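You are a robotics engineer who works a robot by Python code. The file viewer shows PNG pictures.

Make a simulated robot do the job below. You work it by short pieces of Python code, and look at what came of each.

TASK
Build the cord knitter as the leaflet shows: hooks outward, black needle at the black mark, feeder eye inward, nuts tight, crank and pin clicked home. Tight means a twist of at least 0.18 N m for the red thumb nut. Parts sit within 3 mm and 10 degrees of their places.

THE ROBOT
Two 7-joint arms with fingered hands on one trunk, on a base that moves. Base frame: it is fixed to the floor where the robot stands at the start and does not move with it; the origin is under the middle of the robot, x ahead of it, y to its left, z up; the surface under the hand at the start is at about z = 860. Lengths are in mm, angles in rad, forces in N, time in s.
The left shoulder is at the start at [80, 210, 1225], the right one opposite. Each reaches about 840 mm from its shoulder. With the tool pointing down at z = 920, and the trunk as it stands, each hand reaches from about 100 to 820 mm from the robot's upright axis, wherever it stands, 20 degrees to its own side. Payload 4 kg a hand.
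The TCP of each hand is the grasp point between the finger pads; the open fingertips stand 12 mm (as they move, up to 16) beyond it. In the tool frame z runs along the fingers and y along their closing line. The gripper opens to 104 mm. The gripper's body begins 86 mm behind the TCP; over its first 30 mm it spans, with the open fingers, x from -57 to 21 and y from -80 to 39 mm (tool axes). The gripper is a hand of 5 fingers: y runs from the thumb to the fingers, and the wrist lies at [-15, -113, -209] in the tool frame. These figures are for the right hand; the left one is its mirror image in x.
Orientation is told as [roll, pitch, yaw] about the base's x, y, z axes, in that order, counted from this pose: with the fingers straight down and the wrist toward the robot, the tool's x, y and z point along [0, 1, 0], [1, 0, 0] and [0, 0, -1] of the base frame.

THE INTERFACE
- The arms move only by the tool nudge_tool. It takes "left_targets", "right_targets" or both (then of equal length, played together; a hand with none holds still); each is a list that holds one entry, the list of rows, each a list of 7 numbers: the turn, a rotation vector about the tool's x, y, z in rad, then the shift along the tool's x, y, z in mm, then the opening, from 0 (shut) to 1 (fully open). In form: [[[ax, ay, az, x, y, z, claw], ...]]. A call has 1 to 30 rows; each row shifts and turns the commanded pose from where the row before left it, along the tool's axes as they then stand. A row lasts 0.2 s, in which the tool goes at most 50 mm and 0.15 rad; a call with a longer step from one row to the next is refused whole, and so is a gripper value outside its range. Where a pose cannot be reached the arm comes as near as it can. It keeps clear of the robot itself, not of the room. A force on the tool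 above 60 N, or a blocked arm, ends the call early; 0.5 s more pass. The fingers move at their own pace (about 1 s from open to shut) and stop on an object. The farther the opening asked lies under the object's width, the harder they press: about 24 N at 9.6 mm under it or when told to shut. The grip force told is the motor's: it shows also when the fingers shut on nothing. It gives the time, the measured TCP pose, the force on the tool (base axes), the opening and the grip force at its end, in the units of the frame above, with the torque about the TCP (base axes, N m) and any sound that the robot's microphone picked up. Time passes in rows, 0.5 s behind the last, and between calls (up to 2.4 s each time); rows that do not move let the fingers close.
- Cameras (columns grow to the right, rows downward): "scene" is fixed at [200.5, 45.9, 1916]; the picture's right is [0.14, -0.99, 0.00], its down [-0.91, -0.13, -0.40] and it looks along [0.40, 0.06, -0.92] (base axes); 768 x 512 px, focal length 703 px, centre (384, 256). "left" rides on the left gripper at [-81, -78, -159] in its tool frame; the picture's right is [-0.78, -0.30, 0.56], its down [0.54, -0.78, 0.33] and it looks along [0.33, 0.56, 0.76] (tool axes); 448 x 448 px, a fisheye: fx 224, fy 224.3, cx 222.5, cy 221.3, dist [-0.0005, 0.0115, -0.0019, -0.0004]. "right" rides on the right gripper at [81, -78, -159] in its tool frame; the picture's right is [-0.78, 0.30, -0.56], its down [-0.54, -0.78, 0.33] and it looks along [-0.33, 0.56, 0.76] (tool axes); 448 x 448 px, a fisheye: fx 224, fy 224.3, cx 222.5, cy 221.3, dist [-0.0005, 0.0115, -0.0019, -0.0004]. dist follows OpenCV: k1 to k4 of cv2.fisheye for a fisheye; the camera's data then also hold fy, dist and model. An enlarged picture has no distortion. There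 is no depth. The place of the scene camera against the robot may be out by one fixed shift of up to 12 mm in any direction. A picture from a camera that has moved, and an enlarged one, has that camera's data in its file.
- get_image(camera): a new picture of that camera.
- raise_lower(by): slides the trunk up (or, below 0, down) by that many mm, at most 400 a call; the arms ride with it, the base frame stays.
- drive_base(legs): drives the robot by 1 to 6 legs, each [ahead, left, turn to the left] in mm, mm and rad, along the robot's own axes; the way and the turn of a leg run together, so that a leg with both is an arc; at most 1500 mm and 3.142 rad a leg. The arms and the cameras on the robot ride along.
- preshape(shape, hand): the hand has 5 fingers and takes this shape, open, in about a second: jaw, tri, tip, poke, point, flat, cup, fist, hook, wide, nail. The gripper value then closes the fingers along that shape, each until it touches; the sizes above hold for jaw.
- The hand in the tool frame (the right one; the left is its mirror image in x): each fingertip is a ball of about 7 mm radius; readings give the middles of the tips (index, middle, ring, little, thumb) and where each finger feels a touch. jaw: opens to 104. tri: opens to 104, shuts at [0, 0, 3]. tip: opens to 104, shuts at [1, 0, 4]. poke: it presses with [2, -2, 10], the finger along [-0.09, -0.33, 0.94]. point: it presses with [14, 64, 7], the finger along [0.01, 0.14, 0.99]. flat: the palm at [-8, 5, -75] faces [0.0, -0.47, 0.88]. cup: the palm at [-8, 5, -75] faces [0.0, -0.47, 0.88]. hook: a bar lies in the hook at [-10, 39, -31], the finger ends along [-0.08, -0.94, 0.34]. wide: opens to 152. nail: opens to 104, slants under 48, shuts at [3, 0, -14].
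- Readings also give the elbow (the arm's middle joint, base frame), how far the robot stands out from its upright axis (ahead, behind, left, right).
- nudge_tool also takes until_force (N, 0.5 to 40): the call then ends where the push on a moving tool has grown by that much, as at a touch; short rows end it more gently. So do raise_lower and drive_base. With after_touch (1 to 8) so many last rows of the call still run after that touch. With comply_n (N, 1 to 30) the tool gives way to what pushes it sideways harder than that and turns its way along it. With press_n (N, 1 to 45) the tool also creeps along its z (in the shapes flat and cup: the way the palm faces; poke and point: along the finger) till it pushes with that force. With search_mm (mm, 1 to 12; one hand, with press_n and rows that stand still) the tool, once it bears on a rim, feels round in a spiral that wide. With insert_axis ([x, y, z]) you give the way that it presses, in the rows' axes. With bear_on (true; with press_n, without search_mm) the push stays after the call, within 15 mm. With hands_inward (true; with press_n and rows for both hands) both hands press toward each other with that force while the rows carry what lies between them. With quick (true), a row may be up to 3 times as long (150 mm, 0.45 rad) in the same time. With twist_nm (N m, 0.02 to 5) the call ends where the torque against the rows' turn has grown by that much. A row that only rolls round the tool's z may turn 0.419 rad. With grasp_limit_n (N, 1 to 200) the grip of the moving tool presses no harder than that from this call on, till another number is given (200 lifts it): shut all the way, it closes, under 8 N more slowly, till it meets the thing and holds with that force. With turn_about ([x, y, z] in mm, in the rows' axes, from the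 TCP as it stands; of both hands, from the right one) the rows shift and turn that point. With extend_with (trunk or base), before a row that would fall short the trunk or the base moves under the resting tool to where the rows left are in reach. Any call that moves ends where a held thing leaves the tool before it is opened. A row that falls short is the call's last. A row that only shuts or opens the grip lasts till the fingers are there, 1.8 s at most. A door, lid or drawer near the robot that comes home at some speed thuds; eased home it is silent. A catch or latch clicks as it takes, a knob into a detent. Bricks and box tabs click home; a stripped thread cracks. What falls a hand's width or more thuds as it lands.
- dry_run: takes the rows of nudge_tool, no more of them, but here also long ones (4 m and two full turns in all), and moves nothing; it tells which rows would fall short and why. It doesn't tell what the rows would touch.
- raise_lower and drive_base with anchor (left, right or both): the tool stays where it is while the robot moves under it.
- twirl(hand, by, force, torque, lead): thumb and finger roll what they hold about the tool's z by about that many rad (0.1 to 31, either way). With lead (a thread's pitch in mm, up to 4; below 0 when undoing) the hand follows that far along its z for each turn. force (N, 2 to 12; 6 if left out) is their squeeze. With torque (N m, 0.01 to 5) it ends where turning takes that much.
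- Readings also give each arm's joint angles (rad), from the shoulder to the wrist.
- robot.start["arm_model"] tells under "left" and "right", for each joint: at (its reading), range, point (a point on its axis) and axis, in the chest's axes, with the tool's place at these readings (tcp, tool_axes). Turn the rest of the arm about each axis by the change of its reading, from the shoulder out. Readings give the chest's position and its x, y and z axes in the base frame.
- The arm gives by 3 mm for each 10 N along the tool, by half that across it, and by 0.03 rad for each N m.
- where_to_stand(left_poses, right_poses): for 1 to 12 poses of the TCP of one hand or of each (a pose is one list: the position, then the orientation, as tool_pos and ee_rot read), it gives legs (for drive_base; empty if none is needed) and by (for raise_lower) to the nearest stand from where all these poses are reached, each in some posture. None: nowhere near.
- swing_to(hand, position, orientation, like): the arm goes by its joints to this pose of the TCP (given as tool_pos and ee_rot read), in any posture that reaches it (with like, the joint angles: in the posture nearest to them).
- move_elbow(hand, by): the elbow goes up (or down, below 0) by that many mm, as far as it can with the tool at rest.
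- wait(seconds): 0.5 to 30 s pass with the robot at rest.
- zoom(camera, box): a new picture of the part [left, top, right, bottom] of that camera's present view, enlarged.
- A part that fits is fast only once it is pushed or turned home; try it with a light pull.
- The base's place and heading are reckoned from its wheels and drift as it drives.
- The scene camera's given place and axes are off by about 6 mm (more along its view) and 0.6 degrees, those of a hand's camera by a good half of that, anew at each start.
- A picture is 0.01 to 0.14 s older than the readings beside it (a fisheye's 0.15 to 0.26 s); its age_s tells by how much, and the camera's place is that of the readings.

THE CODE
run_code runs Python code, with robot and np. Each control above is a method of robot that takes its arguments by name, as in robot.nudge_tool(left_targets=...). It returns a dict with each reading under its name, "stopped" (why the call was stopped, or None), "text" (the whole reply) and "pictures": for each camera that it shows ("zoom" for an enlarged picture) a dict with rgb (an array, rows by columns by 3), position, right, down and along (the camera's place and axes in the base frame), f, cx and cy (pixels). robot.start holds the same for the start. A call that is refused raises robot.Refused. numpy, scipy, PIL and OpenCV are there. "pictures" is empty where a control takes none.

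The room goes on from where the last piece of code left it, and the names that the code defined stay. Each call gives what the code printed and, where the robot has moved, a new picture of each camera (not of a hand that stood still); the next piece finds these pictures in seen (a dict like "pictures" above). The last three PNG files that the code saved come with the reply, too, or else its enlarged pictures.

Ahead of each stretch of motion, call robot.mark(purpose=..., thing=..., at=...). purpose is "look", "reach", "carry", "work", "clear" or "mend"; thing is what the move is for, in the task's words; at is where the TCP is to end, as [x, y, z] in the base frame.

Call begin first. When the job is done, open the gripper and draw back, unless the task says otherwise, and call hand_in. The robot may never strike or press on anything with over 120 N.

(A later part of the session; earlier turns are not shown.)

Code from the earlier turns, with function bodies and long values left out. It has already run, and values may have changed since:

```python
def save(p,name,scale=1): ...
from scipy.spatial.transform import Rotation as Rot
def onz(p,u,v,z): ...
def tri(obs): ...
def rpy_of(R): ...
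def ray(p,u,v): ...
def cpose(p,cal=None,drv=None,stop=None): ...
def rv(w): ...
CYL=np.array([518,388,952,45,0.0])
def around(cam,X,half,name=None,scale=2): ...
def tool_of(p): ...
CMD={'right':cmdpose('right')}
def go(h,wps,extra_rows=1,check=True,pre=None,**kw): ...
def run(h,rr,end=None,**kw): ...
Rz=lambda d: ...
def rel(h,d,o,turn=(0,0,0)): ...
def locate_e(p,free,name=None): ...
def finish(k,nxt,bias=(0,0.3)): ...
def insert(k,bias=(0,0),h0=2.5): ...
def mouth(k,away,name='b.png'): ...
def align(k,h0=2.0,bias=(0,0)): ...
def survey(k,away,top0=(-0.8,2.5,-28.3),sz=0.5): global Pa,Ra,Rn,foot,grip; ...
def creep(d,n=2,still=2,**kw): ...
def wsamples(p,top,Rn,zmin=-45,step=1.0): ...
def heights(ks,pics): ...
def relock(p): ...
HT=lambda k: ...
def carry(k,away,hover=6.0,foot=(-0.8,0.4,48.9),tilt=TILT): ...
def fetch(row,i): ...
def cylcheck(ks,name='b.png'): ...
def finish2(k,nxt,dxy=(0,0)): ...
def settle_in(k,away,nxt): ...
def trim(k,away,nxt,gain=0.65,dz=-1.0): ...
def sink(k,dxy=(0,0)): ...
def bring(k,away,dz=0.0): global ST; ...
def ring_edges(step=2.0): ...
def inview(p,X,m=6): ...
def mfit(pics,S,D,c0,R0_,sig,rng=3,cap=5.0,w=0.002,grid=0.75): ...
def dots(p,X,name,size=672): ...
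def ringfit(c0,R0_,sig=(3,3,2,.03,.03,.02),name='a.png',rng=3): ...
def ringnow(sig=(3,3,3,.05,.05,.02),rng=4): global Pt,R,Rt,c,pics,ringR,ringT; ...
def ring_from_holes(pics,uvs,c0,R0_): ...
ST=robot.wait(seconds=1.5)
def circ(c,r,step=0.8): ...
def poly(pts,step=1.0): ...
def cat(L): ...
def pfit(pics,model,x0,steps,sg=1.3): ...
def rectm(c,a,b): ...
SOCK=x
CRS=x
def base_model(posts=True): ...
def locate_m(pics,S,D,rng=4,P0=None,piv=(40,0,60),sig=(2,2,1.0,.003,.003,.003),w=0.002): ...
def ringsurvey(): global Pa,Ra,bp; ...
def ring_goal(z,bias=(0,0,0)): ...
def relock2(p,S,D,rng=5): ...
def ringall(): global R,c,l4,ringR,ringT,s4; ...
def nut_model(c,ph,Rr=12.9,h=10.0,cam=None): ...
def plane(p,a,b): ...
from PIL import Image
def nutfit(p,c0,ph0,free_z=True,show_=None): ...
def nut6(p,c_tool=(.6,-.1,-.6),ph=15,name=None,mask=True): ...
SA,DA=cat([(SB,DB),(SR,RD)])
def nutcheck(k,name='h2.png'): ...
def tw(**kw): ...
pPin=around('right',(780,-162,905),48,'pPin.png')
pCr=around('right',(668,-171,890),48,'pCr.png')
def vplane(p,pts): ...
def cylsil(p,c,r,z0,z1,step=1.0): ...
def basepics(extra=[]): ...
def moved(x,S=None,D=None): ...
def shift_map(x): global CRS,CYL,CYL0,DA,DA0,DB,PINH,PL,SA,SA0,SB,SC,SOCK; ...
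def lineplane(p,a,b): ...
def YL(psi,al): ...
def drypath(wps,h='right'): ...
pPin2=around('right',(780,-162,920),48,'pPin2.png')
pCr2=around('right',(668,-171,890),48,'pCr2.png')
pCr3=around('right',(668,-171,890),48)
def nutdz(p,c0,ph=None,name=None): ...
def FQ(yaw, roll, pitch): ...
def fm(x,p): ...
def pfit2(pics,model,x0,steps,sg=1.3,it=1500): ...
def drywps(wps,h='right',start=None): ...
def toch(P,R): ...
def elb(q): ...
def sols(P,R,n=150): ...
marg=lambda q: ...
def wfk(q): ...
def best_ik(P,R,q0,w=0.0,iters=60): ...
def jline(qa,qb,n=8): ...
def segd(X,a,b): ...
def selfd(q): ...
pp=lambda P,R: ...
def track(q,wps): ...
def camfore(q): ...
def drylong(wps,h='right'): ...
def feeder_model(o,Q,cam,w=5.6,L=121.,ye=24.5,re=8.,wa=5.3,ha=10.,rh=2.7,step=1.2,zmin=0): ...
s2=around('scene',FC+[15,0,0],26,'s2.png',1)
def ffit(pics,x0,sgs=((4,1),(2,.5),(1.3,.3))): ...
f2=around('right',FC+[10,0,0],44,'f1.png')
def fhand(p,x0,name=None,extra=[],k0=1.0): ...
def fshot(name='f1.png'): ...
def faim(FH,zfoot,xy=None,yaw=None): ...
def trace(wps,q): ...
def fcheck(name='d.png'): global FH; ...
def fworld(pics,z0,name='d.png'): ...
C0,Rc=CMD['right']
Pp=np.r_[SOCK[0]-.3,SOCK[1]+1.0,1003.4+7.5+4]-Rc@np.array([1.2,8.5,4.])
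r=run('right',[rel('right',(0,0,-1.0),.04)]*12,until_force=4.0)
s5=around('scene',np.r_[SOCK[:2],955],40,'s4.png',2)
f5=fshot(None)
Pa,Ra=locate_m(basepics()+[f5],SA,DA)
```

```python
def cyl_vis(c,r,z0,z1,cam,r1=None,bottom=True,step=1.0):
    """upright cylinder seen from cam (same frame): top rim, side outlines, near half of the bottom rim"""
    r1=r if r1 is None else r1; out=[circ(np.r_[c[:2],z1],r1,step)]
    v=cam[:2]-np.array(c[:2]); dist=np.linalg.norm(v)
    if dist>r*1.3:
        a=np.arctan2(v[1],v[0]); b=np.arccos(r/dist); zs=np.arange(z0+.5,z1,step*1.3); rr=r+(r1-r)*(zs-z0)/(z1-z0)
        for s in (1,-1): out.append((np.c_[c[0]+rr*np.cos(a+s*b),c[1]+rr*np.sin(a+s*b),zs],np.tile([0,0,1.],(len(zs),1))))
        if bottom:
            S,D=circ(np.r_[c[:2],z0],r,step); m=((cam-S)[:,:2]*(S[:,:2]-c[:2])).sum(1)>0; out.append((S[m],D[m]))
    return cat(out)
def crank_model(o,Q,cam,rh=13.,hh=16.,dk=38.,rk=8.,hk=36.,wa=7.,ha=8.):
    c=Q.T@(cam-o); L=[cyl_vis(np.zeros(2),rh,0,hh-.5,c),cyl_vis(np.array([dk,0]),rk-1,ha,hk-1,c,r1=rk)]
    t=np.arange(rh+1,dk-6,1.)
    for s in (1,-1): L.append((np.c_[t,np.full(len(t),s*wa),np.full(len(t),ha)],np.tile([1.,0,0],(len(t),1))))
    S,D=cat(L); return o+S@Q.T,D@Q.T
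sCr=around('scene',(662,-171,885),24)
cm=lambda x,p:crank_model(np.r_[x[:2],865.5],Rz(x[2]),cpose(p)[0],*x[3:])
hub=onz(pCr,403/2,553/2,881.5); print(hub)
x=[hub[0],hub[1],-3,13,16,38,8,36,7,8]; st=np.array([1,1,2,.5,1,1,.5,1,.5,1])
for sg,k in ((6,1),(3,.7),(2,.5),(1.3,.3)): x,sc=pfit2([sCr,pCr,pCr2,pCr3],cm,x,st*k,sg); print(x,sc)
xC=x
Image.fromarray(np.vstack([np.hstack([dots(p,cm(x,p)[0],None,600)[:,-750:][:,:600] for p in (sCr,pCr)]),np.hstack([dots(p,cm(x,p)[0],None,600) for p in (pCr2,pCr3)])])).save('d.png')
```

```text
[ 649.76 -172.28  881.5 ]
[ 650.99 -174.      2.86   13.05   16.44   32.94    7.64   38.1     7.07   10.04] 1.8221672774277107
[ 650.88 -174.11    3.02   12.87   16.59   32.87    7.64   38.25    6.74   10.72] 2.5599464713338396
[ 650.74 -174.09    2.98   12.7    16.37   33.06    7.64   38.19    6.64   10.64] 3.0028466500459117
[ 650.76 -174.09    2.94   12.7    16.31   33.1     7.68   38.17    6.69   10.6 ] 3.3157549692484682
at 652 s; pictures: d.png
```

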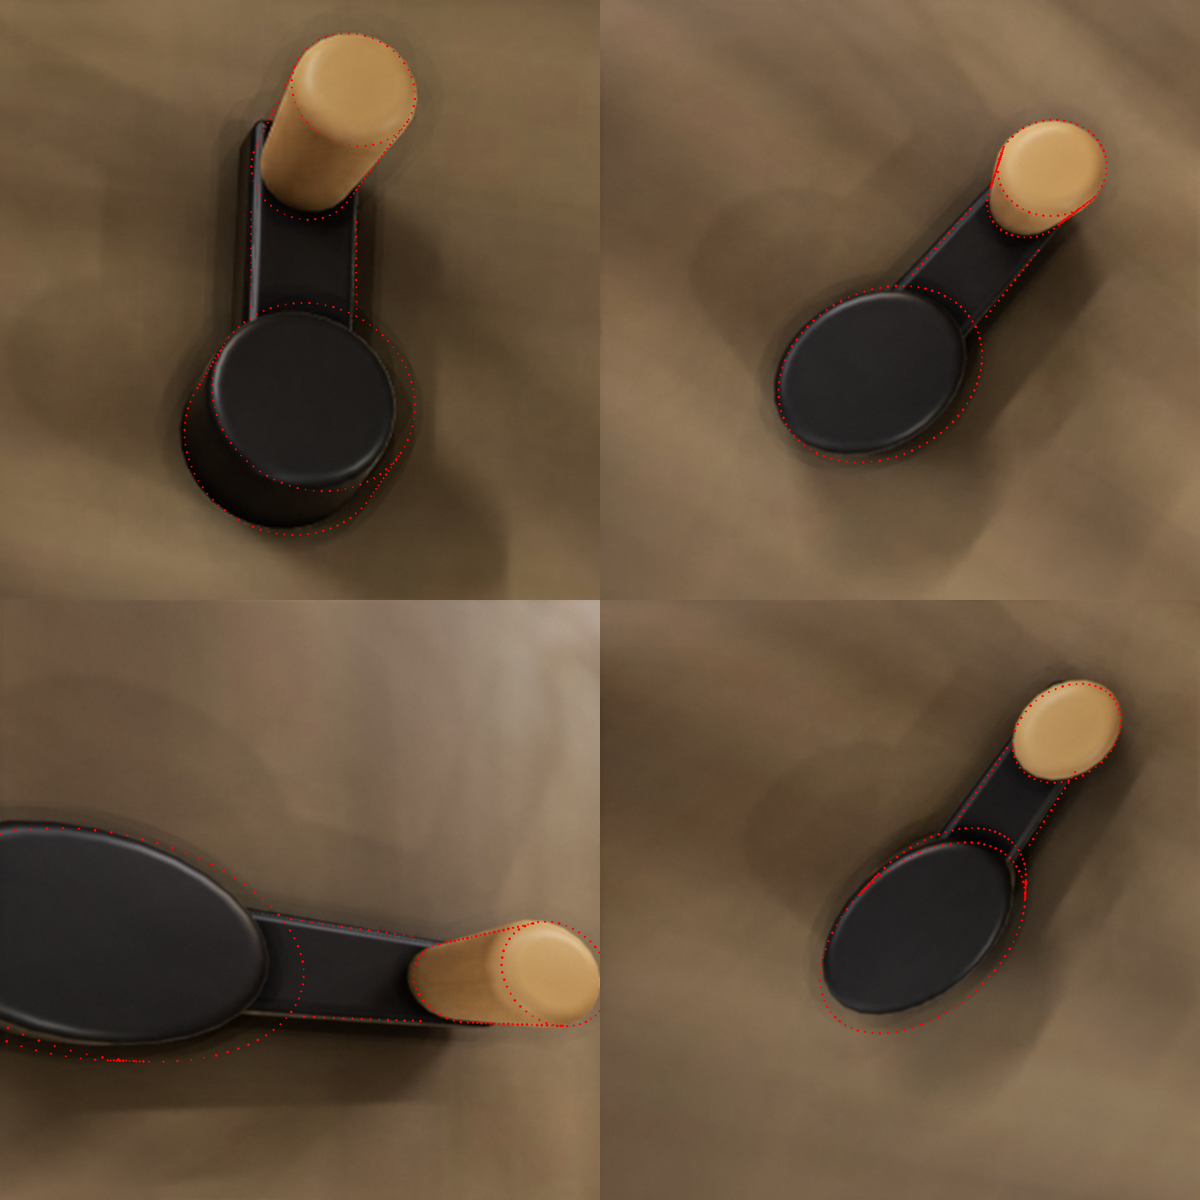

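```python
def crank_model(o,Q,cam,rh=12.,hh=16.,dk=34.,rk=7.7,hk=38.,wa=6.5,ha=10.,rt=11.3,rb=6.5):
    c=Q.T@(cam-o); L=[cyl_vis(np.zeros(2),rh,0,hh-.5,c,r1=rt),cyl_vis(np.array([dk,0]),rb,ha,hk-1,c,r1=rk)]
    t=np.arange(rh+1,dk-6,1.)
    for s in (1,-1): L.append((np.c_[t,np.full(len(t),s*wa),np.full(len(t),ha)],np.tile([1.,0,0],(len(t),1))))
    S,D=cat(L); return o+S@Q.T,D@Q.T
x=[649.7,-172.7,0.8,12,16,34.2,7.7,37.5,6.5,10.5,11.3,6.5]; st=np.array([.6,.6,1,.3,.7,.6,.3,.7,.3,.7,.3,.3])
for sg,k in ((2.5,1),(2,.6),(1.3,.4)): x,sc=pfit2([sCr,pCr,pCr2,pCr3],cm,x,st*k,sg,it=2500); print(x,sc)
xC=x; CP=tuple(x[3:])
Image.fromarray(np.vstack([np.hstack([dots(p,cm(x,p)[0],None,600)[:,-750:][:,:600] for p in (sCr,pCr)]),np.hstack([dots(p,cm(x,p)[0],None,600) for p in (pCr2,pCr3)])])).save('d.png')
zs=around('right',CRS[:3]-[0,0,6],20,'zs.png')
```

```text
[ 649.91 -172.78    0.6    11.45   16.6    33.93    7.8    37.42    6.46   11.2    11.6     6.53] 2.8736669580436205
[ 649.91 -172.82    0.67   11.43   17.3    33.93    7.8    37.26    6.44   11.01   11.62    6.51] 3.15405927369141
[ 649.97 -172.83    0.63   11.53   17.15   33.93    7.8    37.32    6.43   11.12   11.62    6.53] 3.590474374143966
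at 652 s; pictures: d.png, zs.png
```

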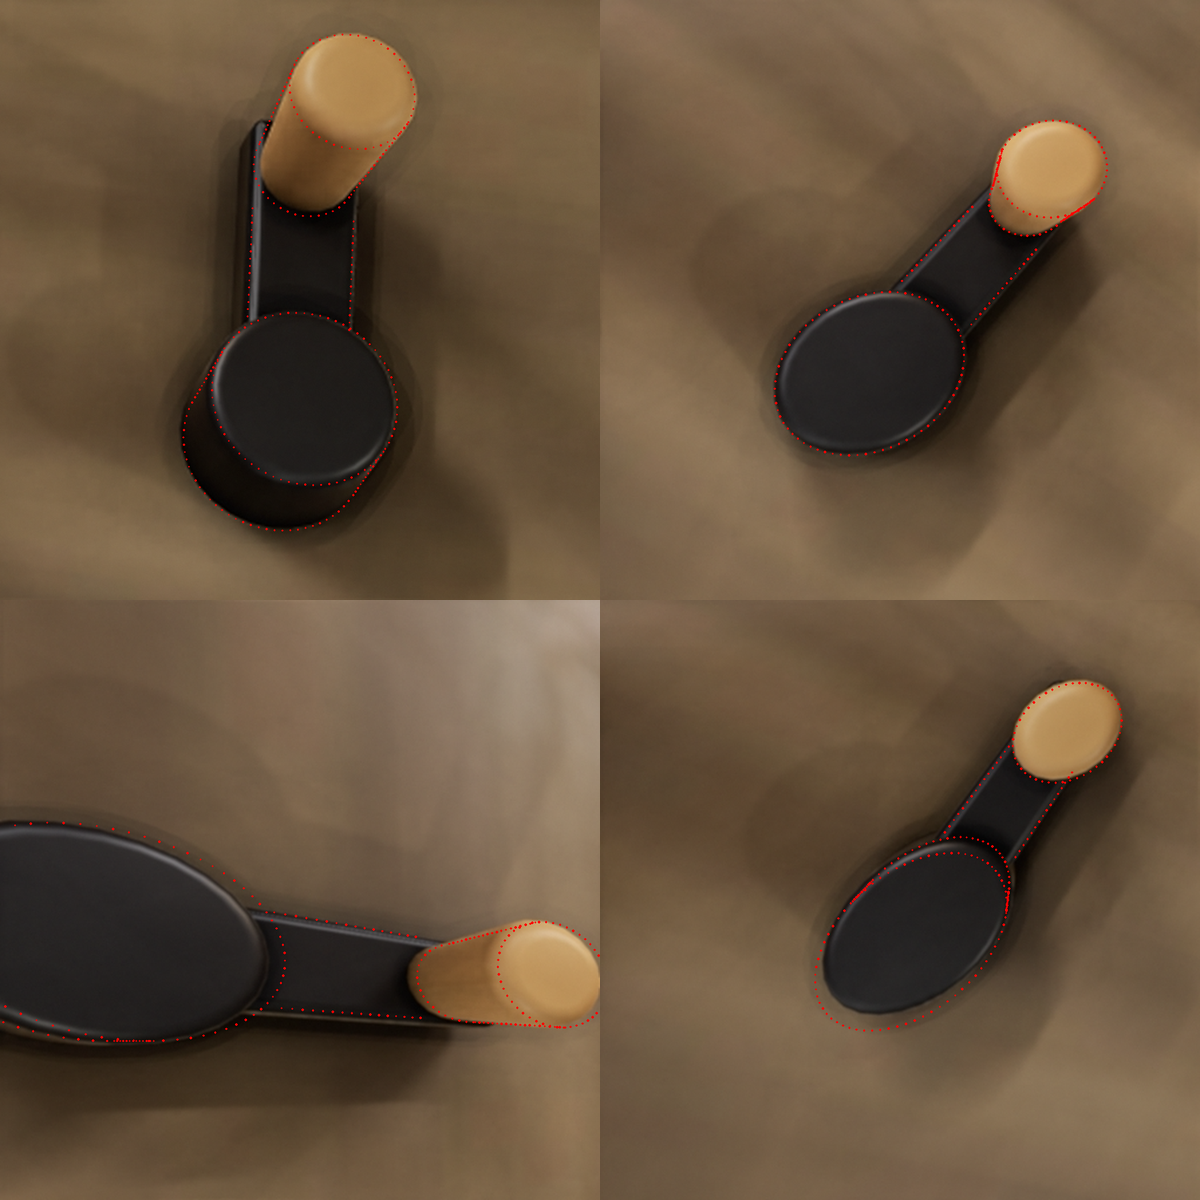

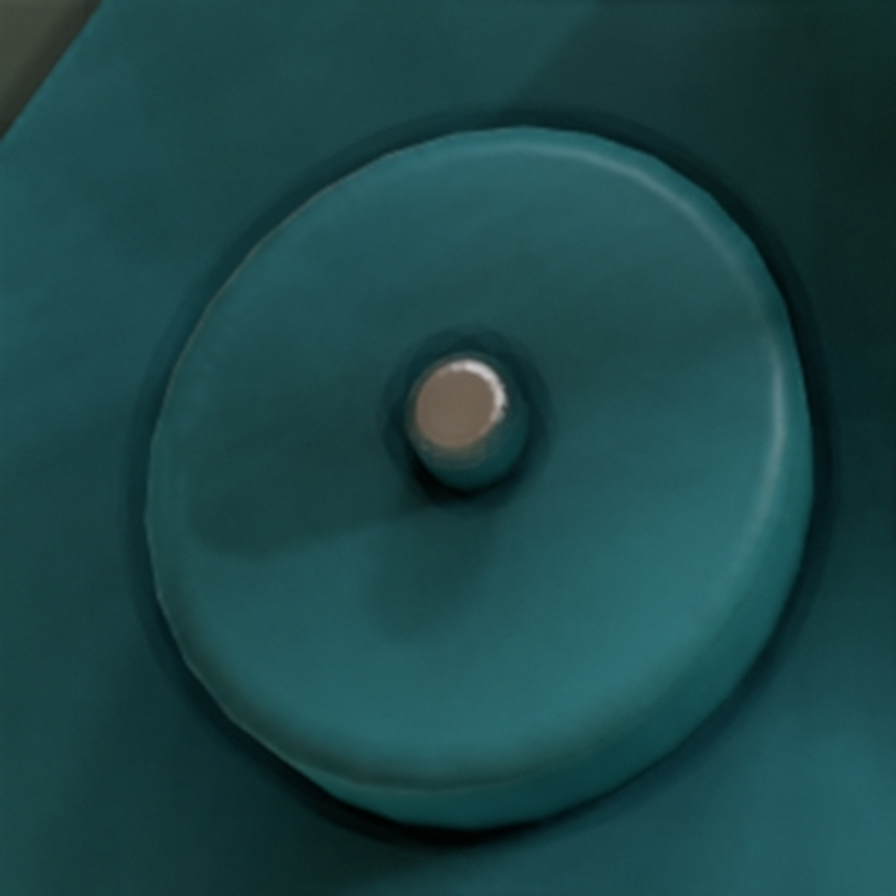

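```python
P,R=tool_of(f2)
for nm,(u,v),xs in [('little PIP',(367,318),(-46,-52)),('little DIP',(495,372),(-42,-48)),('ring PIP',(270,343),(-34,-40)),('middle PIP',(188,417),(-18,-24)),('index DIP',(132,397),(-5,-8)),('thumb IP',(654,405),(-7,-10))]:
    o,d=ray(s2,u,v); o=R.T@(o-P); d=R.T@d
    print(nm,[np.round(o+d*(x-o[0])/d[0],1) for x in xs])
P,R=tool_of(f5)
for nm,(u,v),xs in [('index PIP',(436,132),(10,13)),('index DIP',(548,286),(8,10)),('middle DIP',(686,66),(-2,-5)),('thumb IP',(905,256),(7,10))]:
    o,d=ray(s5,u/2,v/2); o=R.T@(o-P); d=R.T@d
    print(nm,'view',d.round(2),[np.round(o+d*(x-o[0])/d[0],1) for x in xs])
```

```text
little PIP [array([-46. ,  10.8, -38.8]), array([-52. ,  12.5, -45.1])]
little DIP [array([-42. ,  -6.4, -45.9]), array([-48. ,  -4.6, -52.1])]
ring PIP [array([-34. ,  22.3, -30.8]), array([-40. ,  23.8, -37.1])]
middle PIP [array([-18. ,  32.6, -28.9]), array([-24.,  34., -35.])]
index DIP [array([ -5. ,  37.2, -11.2]), array([ -8. ,  37.8, -14.3])]
thumb IP [array([ -7. , -38.8, -17.1]), array([-10. , -37.9, -20.1])]
index PIP view [-0.72  0.24  0.65] [array([ 10. ,  26.9, -29.8]), array([ 13. ,  25.9, -32.5])]
index DIP view [-0.71  0.23  0.67] [array([ 8. , 18.2, -7. ]), array([10. , 17.5, -8.8])]
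middle DIP view [-0.73  0.21  0.65] [array([ -2. ,   3.4, -30.1]), array([ -5. ,   4.2, -27.4])]
thumb IP view [-0.72  0.19  0.67] [array([  7. , -19.9, -13.2]), array([ 10. , -20.6, -16. ])]
at 652 s; pictures: none, as the robot has not moved
```

```python
HUB=np.array([649.95,-172.8,865.5]); RC=YL(90.6,10); GC=HUB+[0,0,11.0]-RC@np.array([0.2,-.6,3.5])
RC2=YL(0,10); GC2=np.r_[CRS[:2],921+3+11]-RC2@np.array([0.2,-.6,3.5])
C0,Rc=CMD['right']
w=[(C0+[4,-10,22],Rc,.1),((580,120,1030),YL(92,-12),.25),((645,-140,965),RC,.34),(GC+[0,0,30],RC,.34),(GC,RC,.34)]
drylong(w)
drylong(w+[(GC+[0,0,60],RC,0),((580,20,980),YL(50,10),0),(GC2+[5,-30,30],RC2,0),(GC2,RC2,0),(GC2-[0,0,16],RC2,0)])
```

```text
every row is in reach
every row is in reach
at 652 s; pictures: scene
```

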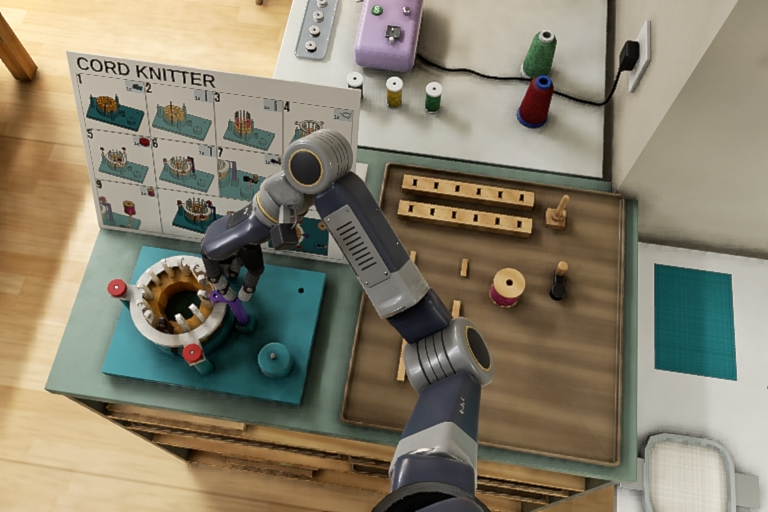

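```python
robot.mark(purpose='reach',thing='crank',at=[float(v) for v in GC])
w=[(C0+[2,-4,20],Rc,.1),(np.array([580,120,1032.]),YL(92,-12),.25),(np.array([646,-150,965.]),RC,.34),(GC+[0,0,24],RC,.34)]
E,_,q=trace(w,np.array(ST['right_joint angles'])); print(E[::len(E)//6].round().tolist(),E[-1].round(),q)
assert E[:,2].min()>985 or E[E[:,2]<985][:,0].max()<340
r=go('right',w,extra_rows=3)
print(r['right_joint angles'])
def cfit(pics,o0,Q0,name='d.png',sig=(1,1,1,.3,.3,2)):
    y=np.zeros(6); mod=lambda y,p:crank_model(o0+y[:3],rv(np.radians(y[3:]))@Q0,cpose(p)[0],*CP)
    for sg,k in ((4,1),(2,.6),(1.3,.3)): y,sc=pfit2(pics,mod,y,np.array(sig)*k,sg)
    o,Q=o0+y[:3],rv(np.radians(y[3:]))@Q0; print('crank',o,np.degrees(Rot.from_matrix(Q).as_rotvec()),'sc %.2f'%sc)
    if name: Image.fromarray(np.hstack([dots(p,mod(y,p)[0],None,800) for p in pics])).save(name)
    return o,Q
c1=around('right',HUB+[12,0,15],44,'c1.png')
o,Q=cfit([c1,sCr],HUB,Rz(.6))
P,R=tool_of(c1)
for i in (0,4): print('tip in crank frame',Q.T@(P+R@np.array(r['right_fingertips'][i])-o))
```

```text
[[463.0, -3.0, 1048.0], [457.0, -45.0, 1047.0], [440.0, -95.0, 1046.0], [415.0, -148.0, 1055.0], [389.0, -181.0, 1060.0], [367.0, -201.0, 1062.0], [350.0, -202.0, 1049.0]] [ 349. -200. 1046.] [ 1.48  0.98 -0.77  0.95  1.3  -1.78 -1.85]
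t 656.2 stopped None
right pos [ 651.2 -171.7  905.2] rpy [-9.8   0.   90.47] F [0.4, 0.3, 0.0] M [-0.03, 0.03, -0.03] w 35.5 g 0.1 elb [337.9, -231.4, 1074.9]
 rows 18 cmd [ 649.53 -172.2   903.98] meas-cmd [1.67 0.5  1.22] [-0.    0.2  -0.13] tips [-0.5, 25.4, 3.4] [0.4, -26.0, 2.4]
  > right_mean force: [0.06, -0.02, -0.17]
[1.571, 1.082, -1.052, 0.967, 1.548, -1.662, -1.817]
crank [ 650.55 -172.9   864.55] [ 0.61 -0.5   0.67] sc 1.74
tip in crank frame [ 2.12 25.8  35.15]
tip in crank frame [  0.87 -25.59  36.5 ]
at 656 s; pictures: scene, right, c1.png, d.png
```

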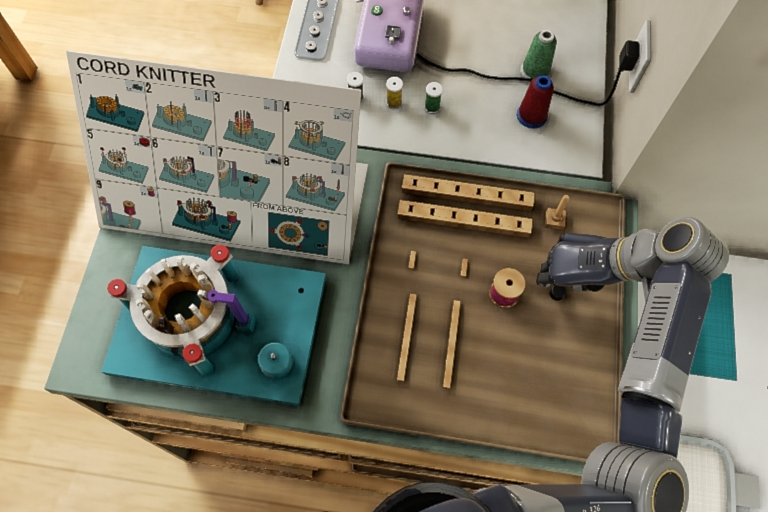

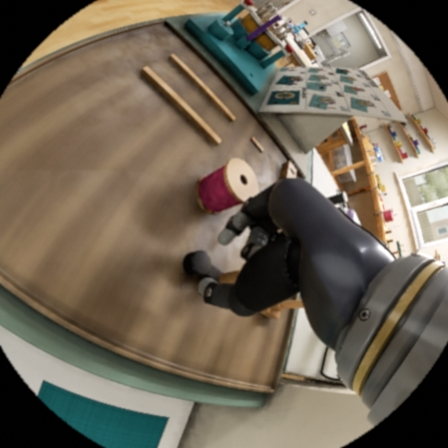

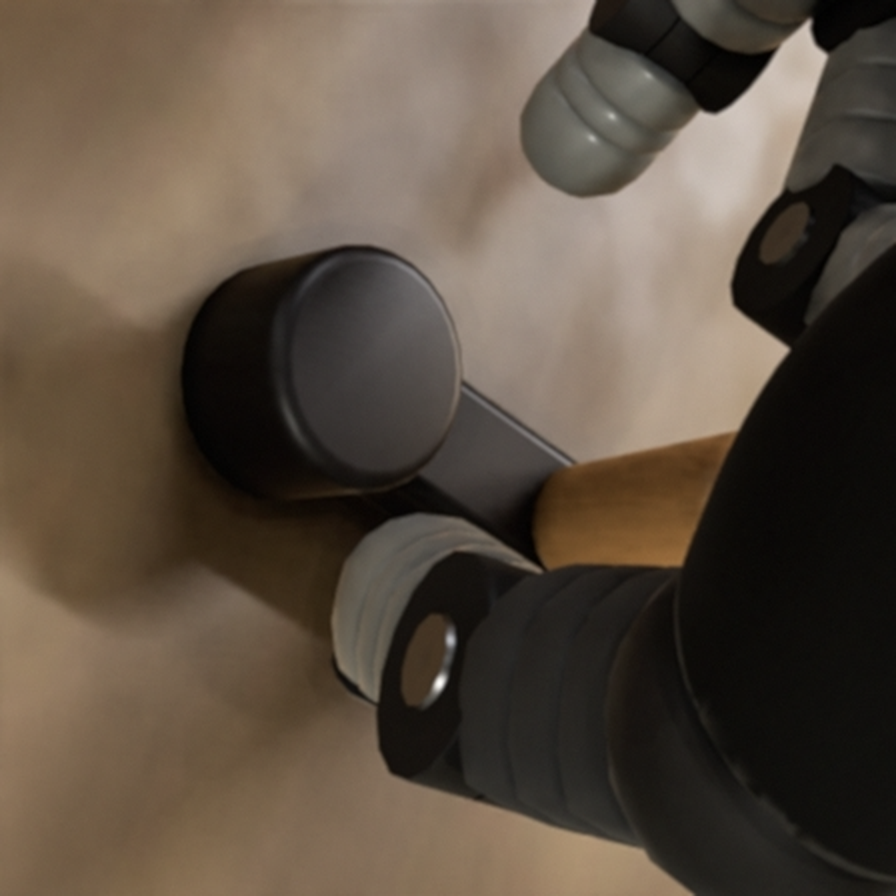

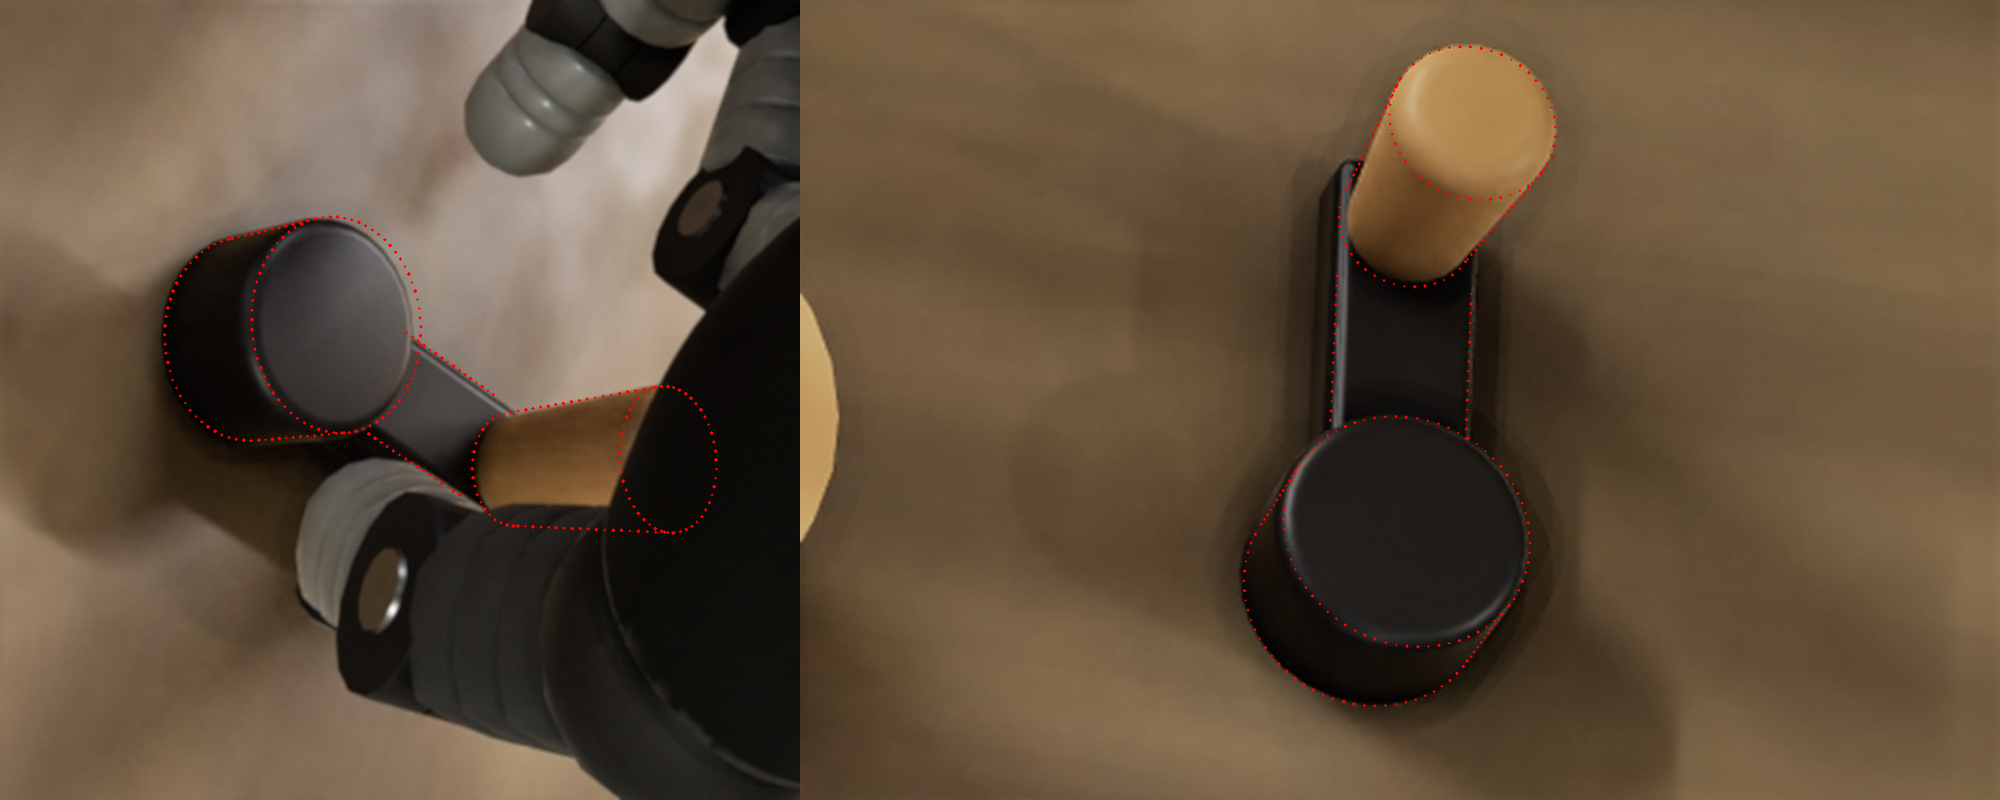

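```python
cm2=lambda x,p:crank_model(x[:3],Rz(x[3]),cpose(p)[0],*x[4:])
x=[650.3,-172.8,865.2,.6,11.5,16.2,34,7.8,37.5,6.45,11,11.45,6.5]; st=np.array([.5,.5,.5,1,.2,.5,.3,.2,.5,.2,.5,.2,.2])
for sg,k in ((2,1),(1.3,.5)): x,sc=pfit2([sCr,pCr,c1],cm2,x,st*k,sg,it=2500)
print(x,sc); CP=tuple(x[4:])
rows=[rel('right',(-.5,0,-7),.34),rel('right',(-.5,0,-8),.33),rel('right',(0,0,-5),.33),rel('right',(0,0,-3),.33),rel('right',(0,0,-1.6),.33)]+[rel('right',(0,0,0),.33)]*2
r=run('right',rows,until_force=2.0)
c2=around('right',HUB+[12,0,15],44,'c1.png')
o,Q=cfit([c2,sCr],x[:3],Rz(.6),sig=(1,1,1,.1,.1,1))
P,R=tool_of(c2)
for i in (0,4): print('tip in crank frame',Q.T@(P+R@np.array(r['right_fingertips'][i])-o))
```

```text
[ 650.27 -173.1   864.62    0.99   11.55   15.93   33.25    7.79   39.21    6.36   11.59   11.65    6.09] 2.9712055586257975
t 658.0 stopped None
right pos [ 649.6 -171.2  879.8] rpy [-9.8   0.   90.47] F [-0.2, -0.5, 0.0] M [0.03, -0.01, -0.02] w 35.0 g 0.1 elb [333.4, -225.1, 1063.8]
 rows 7 cmd [ 648.95 -172.1   879.3 ] meas-cmd [0.65 0.9  0.5 ] [ 0.02  0.22 -0.14] tips [-0.5, 25.4, 3.4] [0.1, -25.0, 2.7]
  > right_mean force: [0.59, 0.37, -0.31]
crank [ 650.85 -173.26  863.1 ] [0.62 0.75 1.02] sc 1.47
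tip in crank frame [-0.22 25.85 11.82]
tip in crank frame [ -1.38 -24.54  12.88]
at 658 s; pictures: scene, right, c1.png, d.png
```

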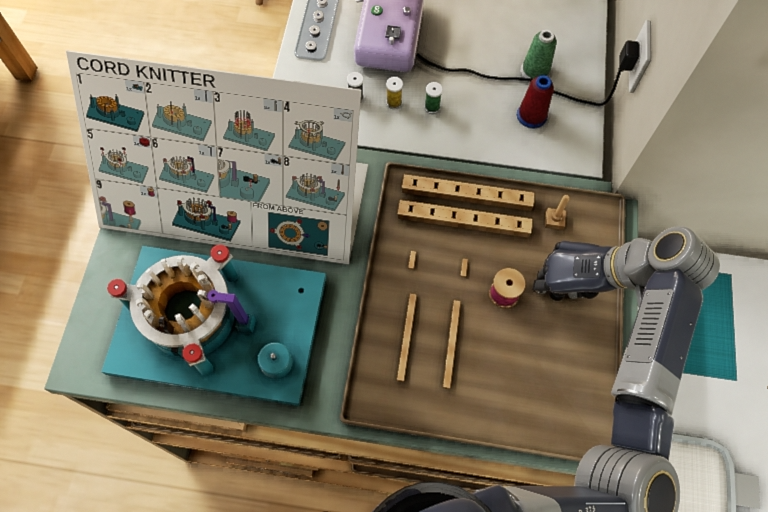

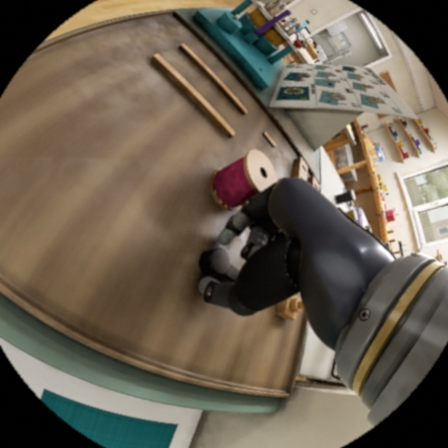

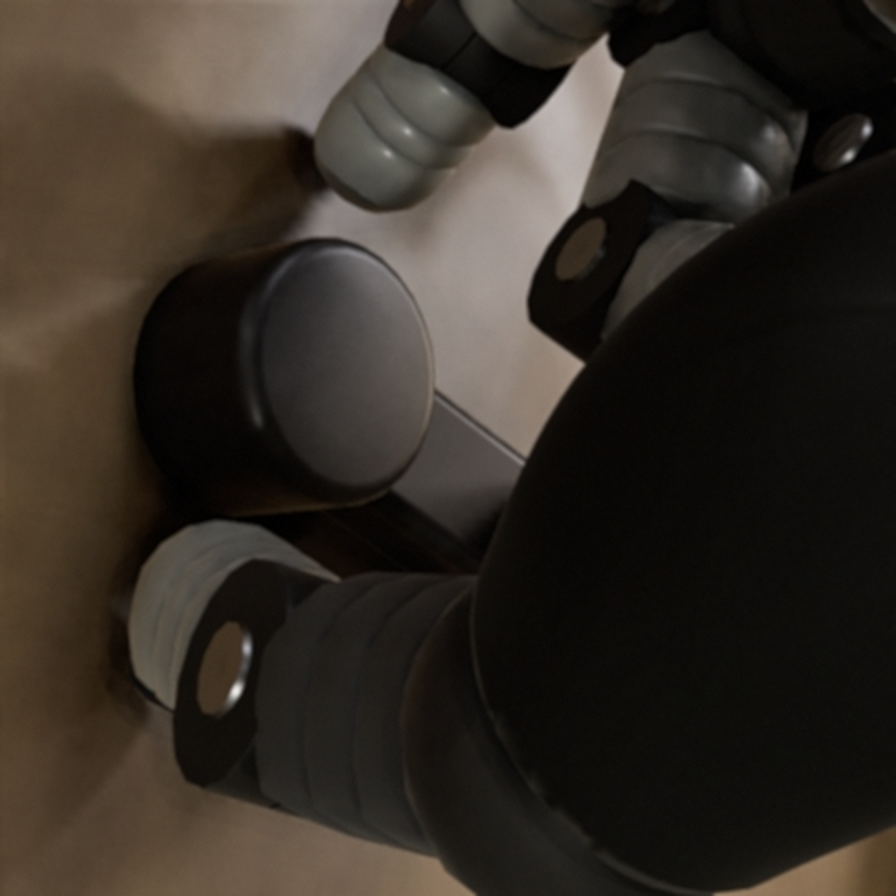

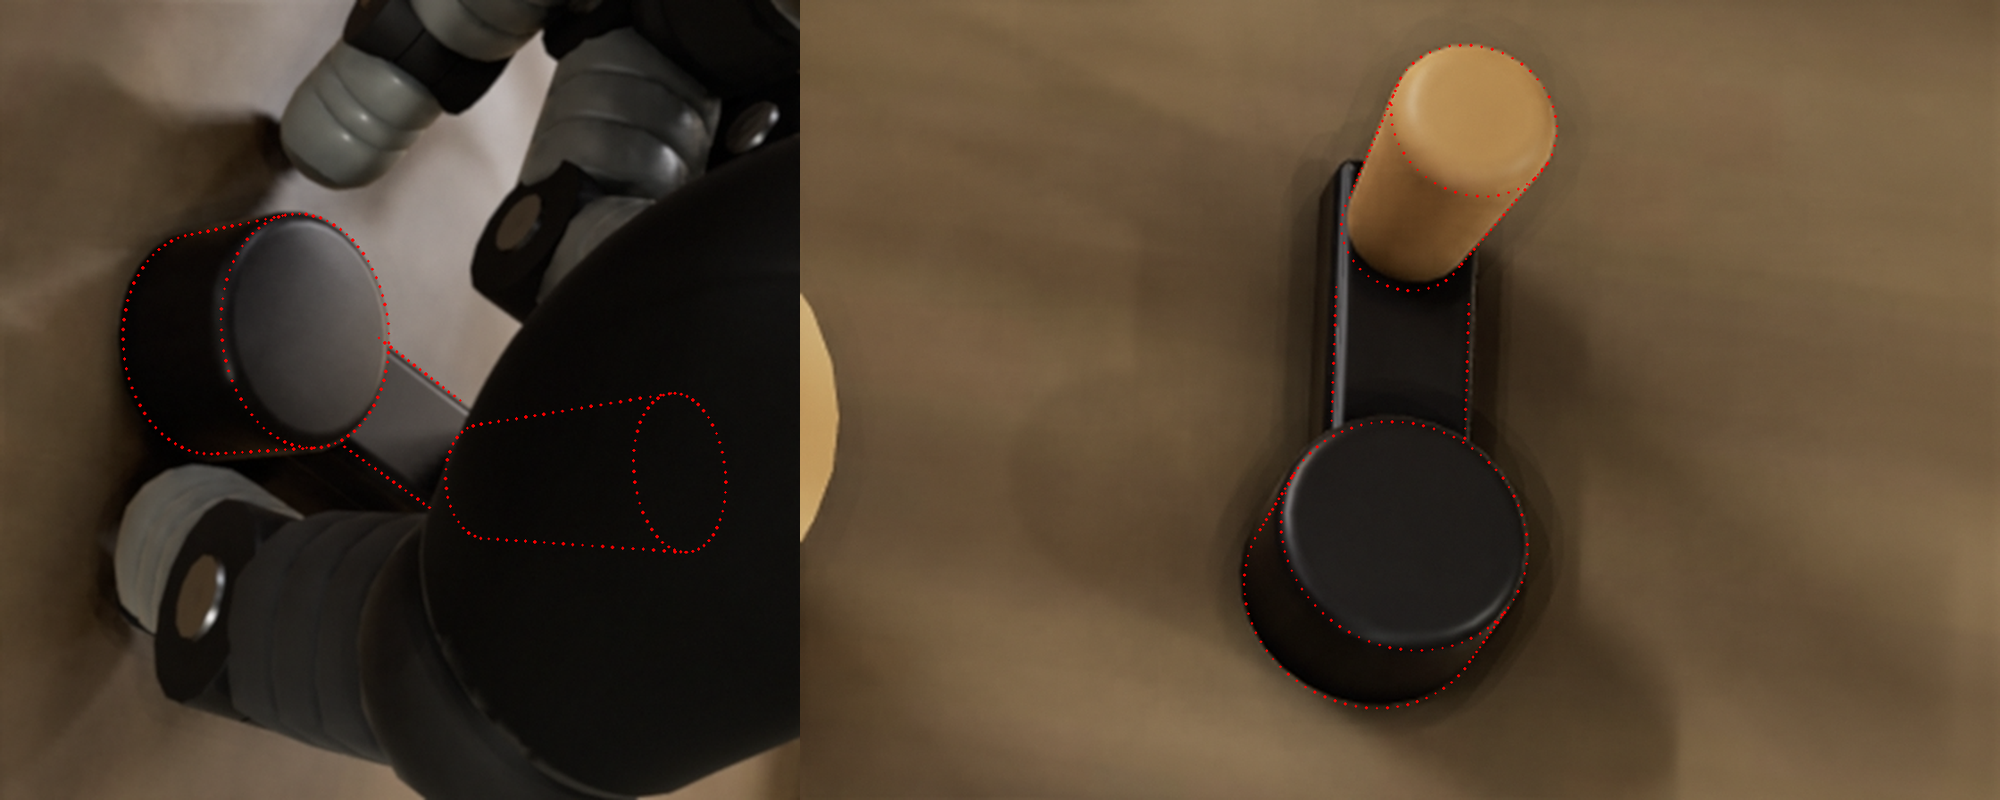

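```python
C0,Rc=CMD['right']; d=np.array([0.2,0,-1.0])
r=run('right',[rel('right',d,.29)]+[rel('right',(0,0,0),0.0)]*5,end=(C0+d,Rc),grasp_limit_n=10)
c2=around('right',HUB+[12,0,15],44,'c1.png')
```

```text
t 660.4 stopped None
right pos [ 647.5 -170.9  879.7] rpy [-9.8   0.   90.47] F [-0.2, 0.0, -0.6] M [-0.02, 0.02, 0.0] w 19.4 g 6.4 elb [334.2, -222.5, 1062.8]
 rows 6 cmd [ 649.15 -172.1   878.3 ] meas-cmd [-1.65  1.2   1.4 ] [ 0.02  0.22 -0.14] tips [0.8, 16.5, 3.5] [0.0, -16.9, 3.3]
  > right_mean force: [0.03, -0.08, 0.26]
  > right_touch: [[-0.8, 12.5, 4.3], -, -, -, [-1.5, -12.4, 2.6]]
at 660 s; pictures: scene, right, c1.png
```

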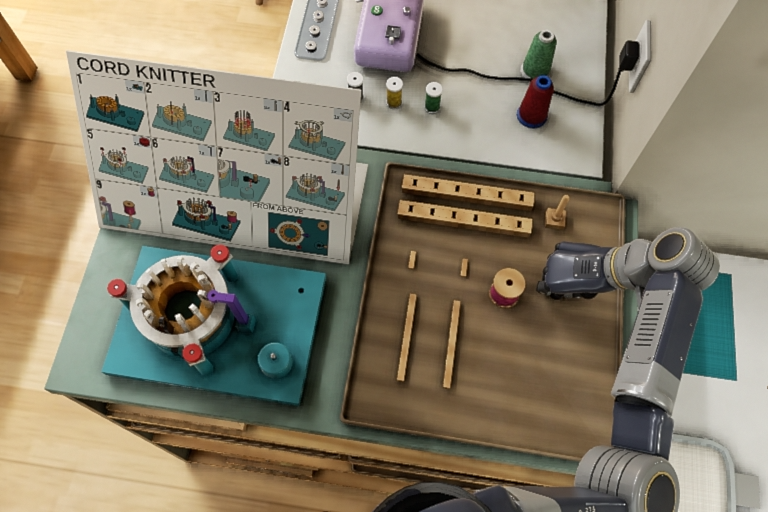

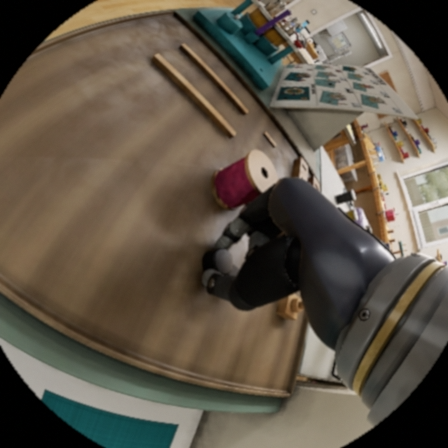

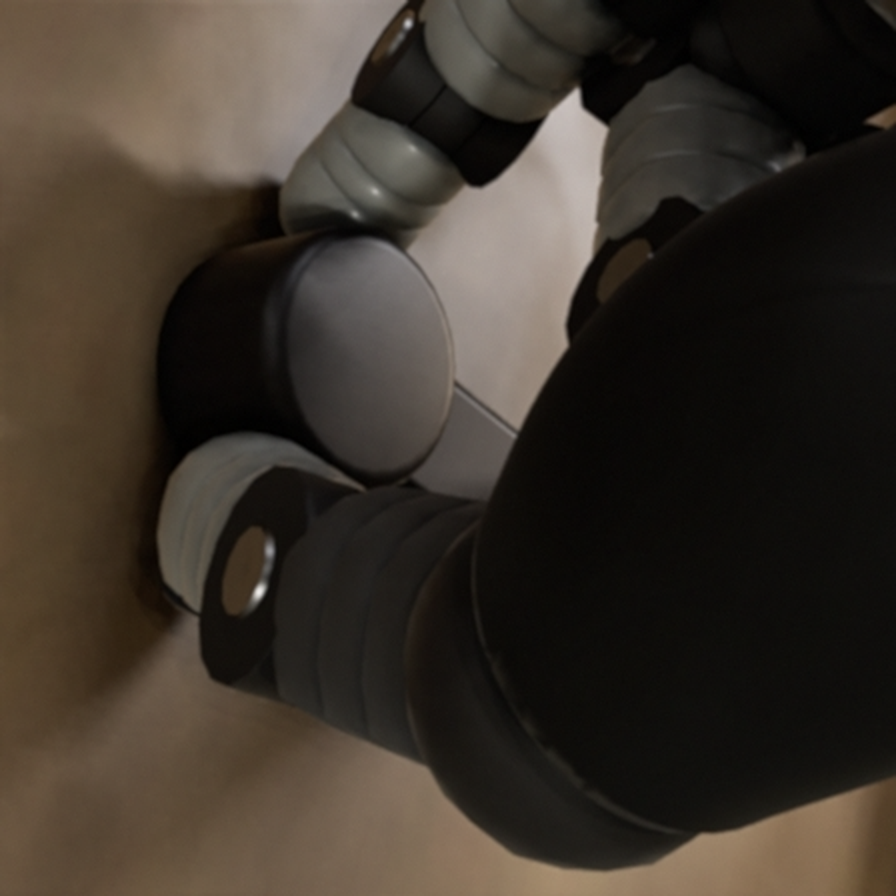

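```python
C0,Rc=CMD['right']
CH=(Rc.T@(np.array([650.4,-172.9,865.0])-C0),Rc.T@Rz(.8)); print(CH)
def caim(CH,zb):
    R=Rz(-90+np.degrees(CYL[4]))@CH[1].T; return np.r_[CRS[:2],zb]-R@CH[0],R
Pc_,Rc_=caim(CH,931.); print(Pc_,np.degrees(rpy_of(Rc_)))
robot.mark(purpose='carry',thing='crank',at=[float(Pc_[0]),float(Pc_[1]),922.])
w=[(C0+[0,0,28],Rc,0),(C0+[-22,12,75],YL(84,10),0),(np.array([535,60,975.]),YL(35,10),0),(Pc_+[2,-14,10],Rc_,0),(Pc_,Rc_,0)]
E,_,q=trace(w,np.array(ST['right_joint angles'])); print(E[::len(E)//6].round().tolist(),E[-1].round(),q)
```

```text
(array([ 1.09, -0.81, 13.31]), array([[-0.98,  0.  , -0.17],
       [ 0.  ,  1.  , -0.  ],
       [ 0.17, -0.  , -0.98]]))
[469.3  242.94 944.3 ] [-10.02   0.02  -0.51]
[[336.0, -223.0, 1067.0], [298.0, -236.0, 1063.0], [264.0, -211.0, 1020.0], [260.0, -177.0, 988.0], [292.0, -146.0, 975.0], [371.0, -102.0, 988.0], [513.0, -20.0, 1164.0]] [ 514.   10. 1164.] [ 0.44  1.36 -1.72  1.95  0.8  -1.95  1.92]
at 660 s; pictures: none, as the robot has not moved
```

```python
r=go('right',w,extra_rows=3,pre=[0])
print(r['right_joint angles'])
c3=around('right',np.r_[CRS[:2],930],44,'c1.png'); sc3=around('scene',np.r_[CRS[0],CRS[1]-12,930],30,'sc3.png',1)
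```

```text
t 665.6 stopped None
right pos [469.2 242.4 943.8] rpy [-9.97 -0.11 -0.4 ] F [-0.5, 0.4, 0.4] M [0.0, 0.02, 0.01] w 19.7 g 9.7 elb [512.3, 7.4, 1159.5]
 rows 19 cmd [469.3  242.94 944.3 ] meas-cmd [-0.1  -0.54 -0.5 ] [ 0.05 -0.14  0.11] tips [0.2, 14.5, 4.1] [0.0, -16.9, 3.3]
  > right_mean force: [-0.27, 0.19, -0.08]
  > right_touch: [[-0.6, 11.1, 2.1], -, -, -, [-1.9, -12.0, 1.3]]
[0.443, 1.349, -1.707, 1.967, 0.791, -1.963, 1.923]
at 666 s; pictures: scene, right, c1.png, sc3.png
```

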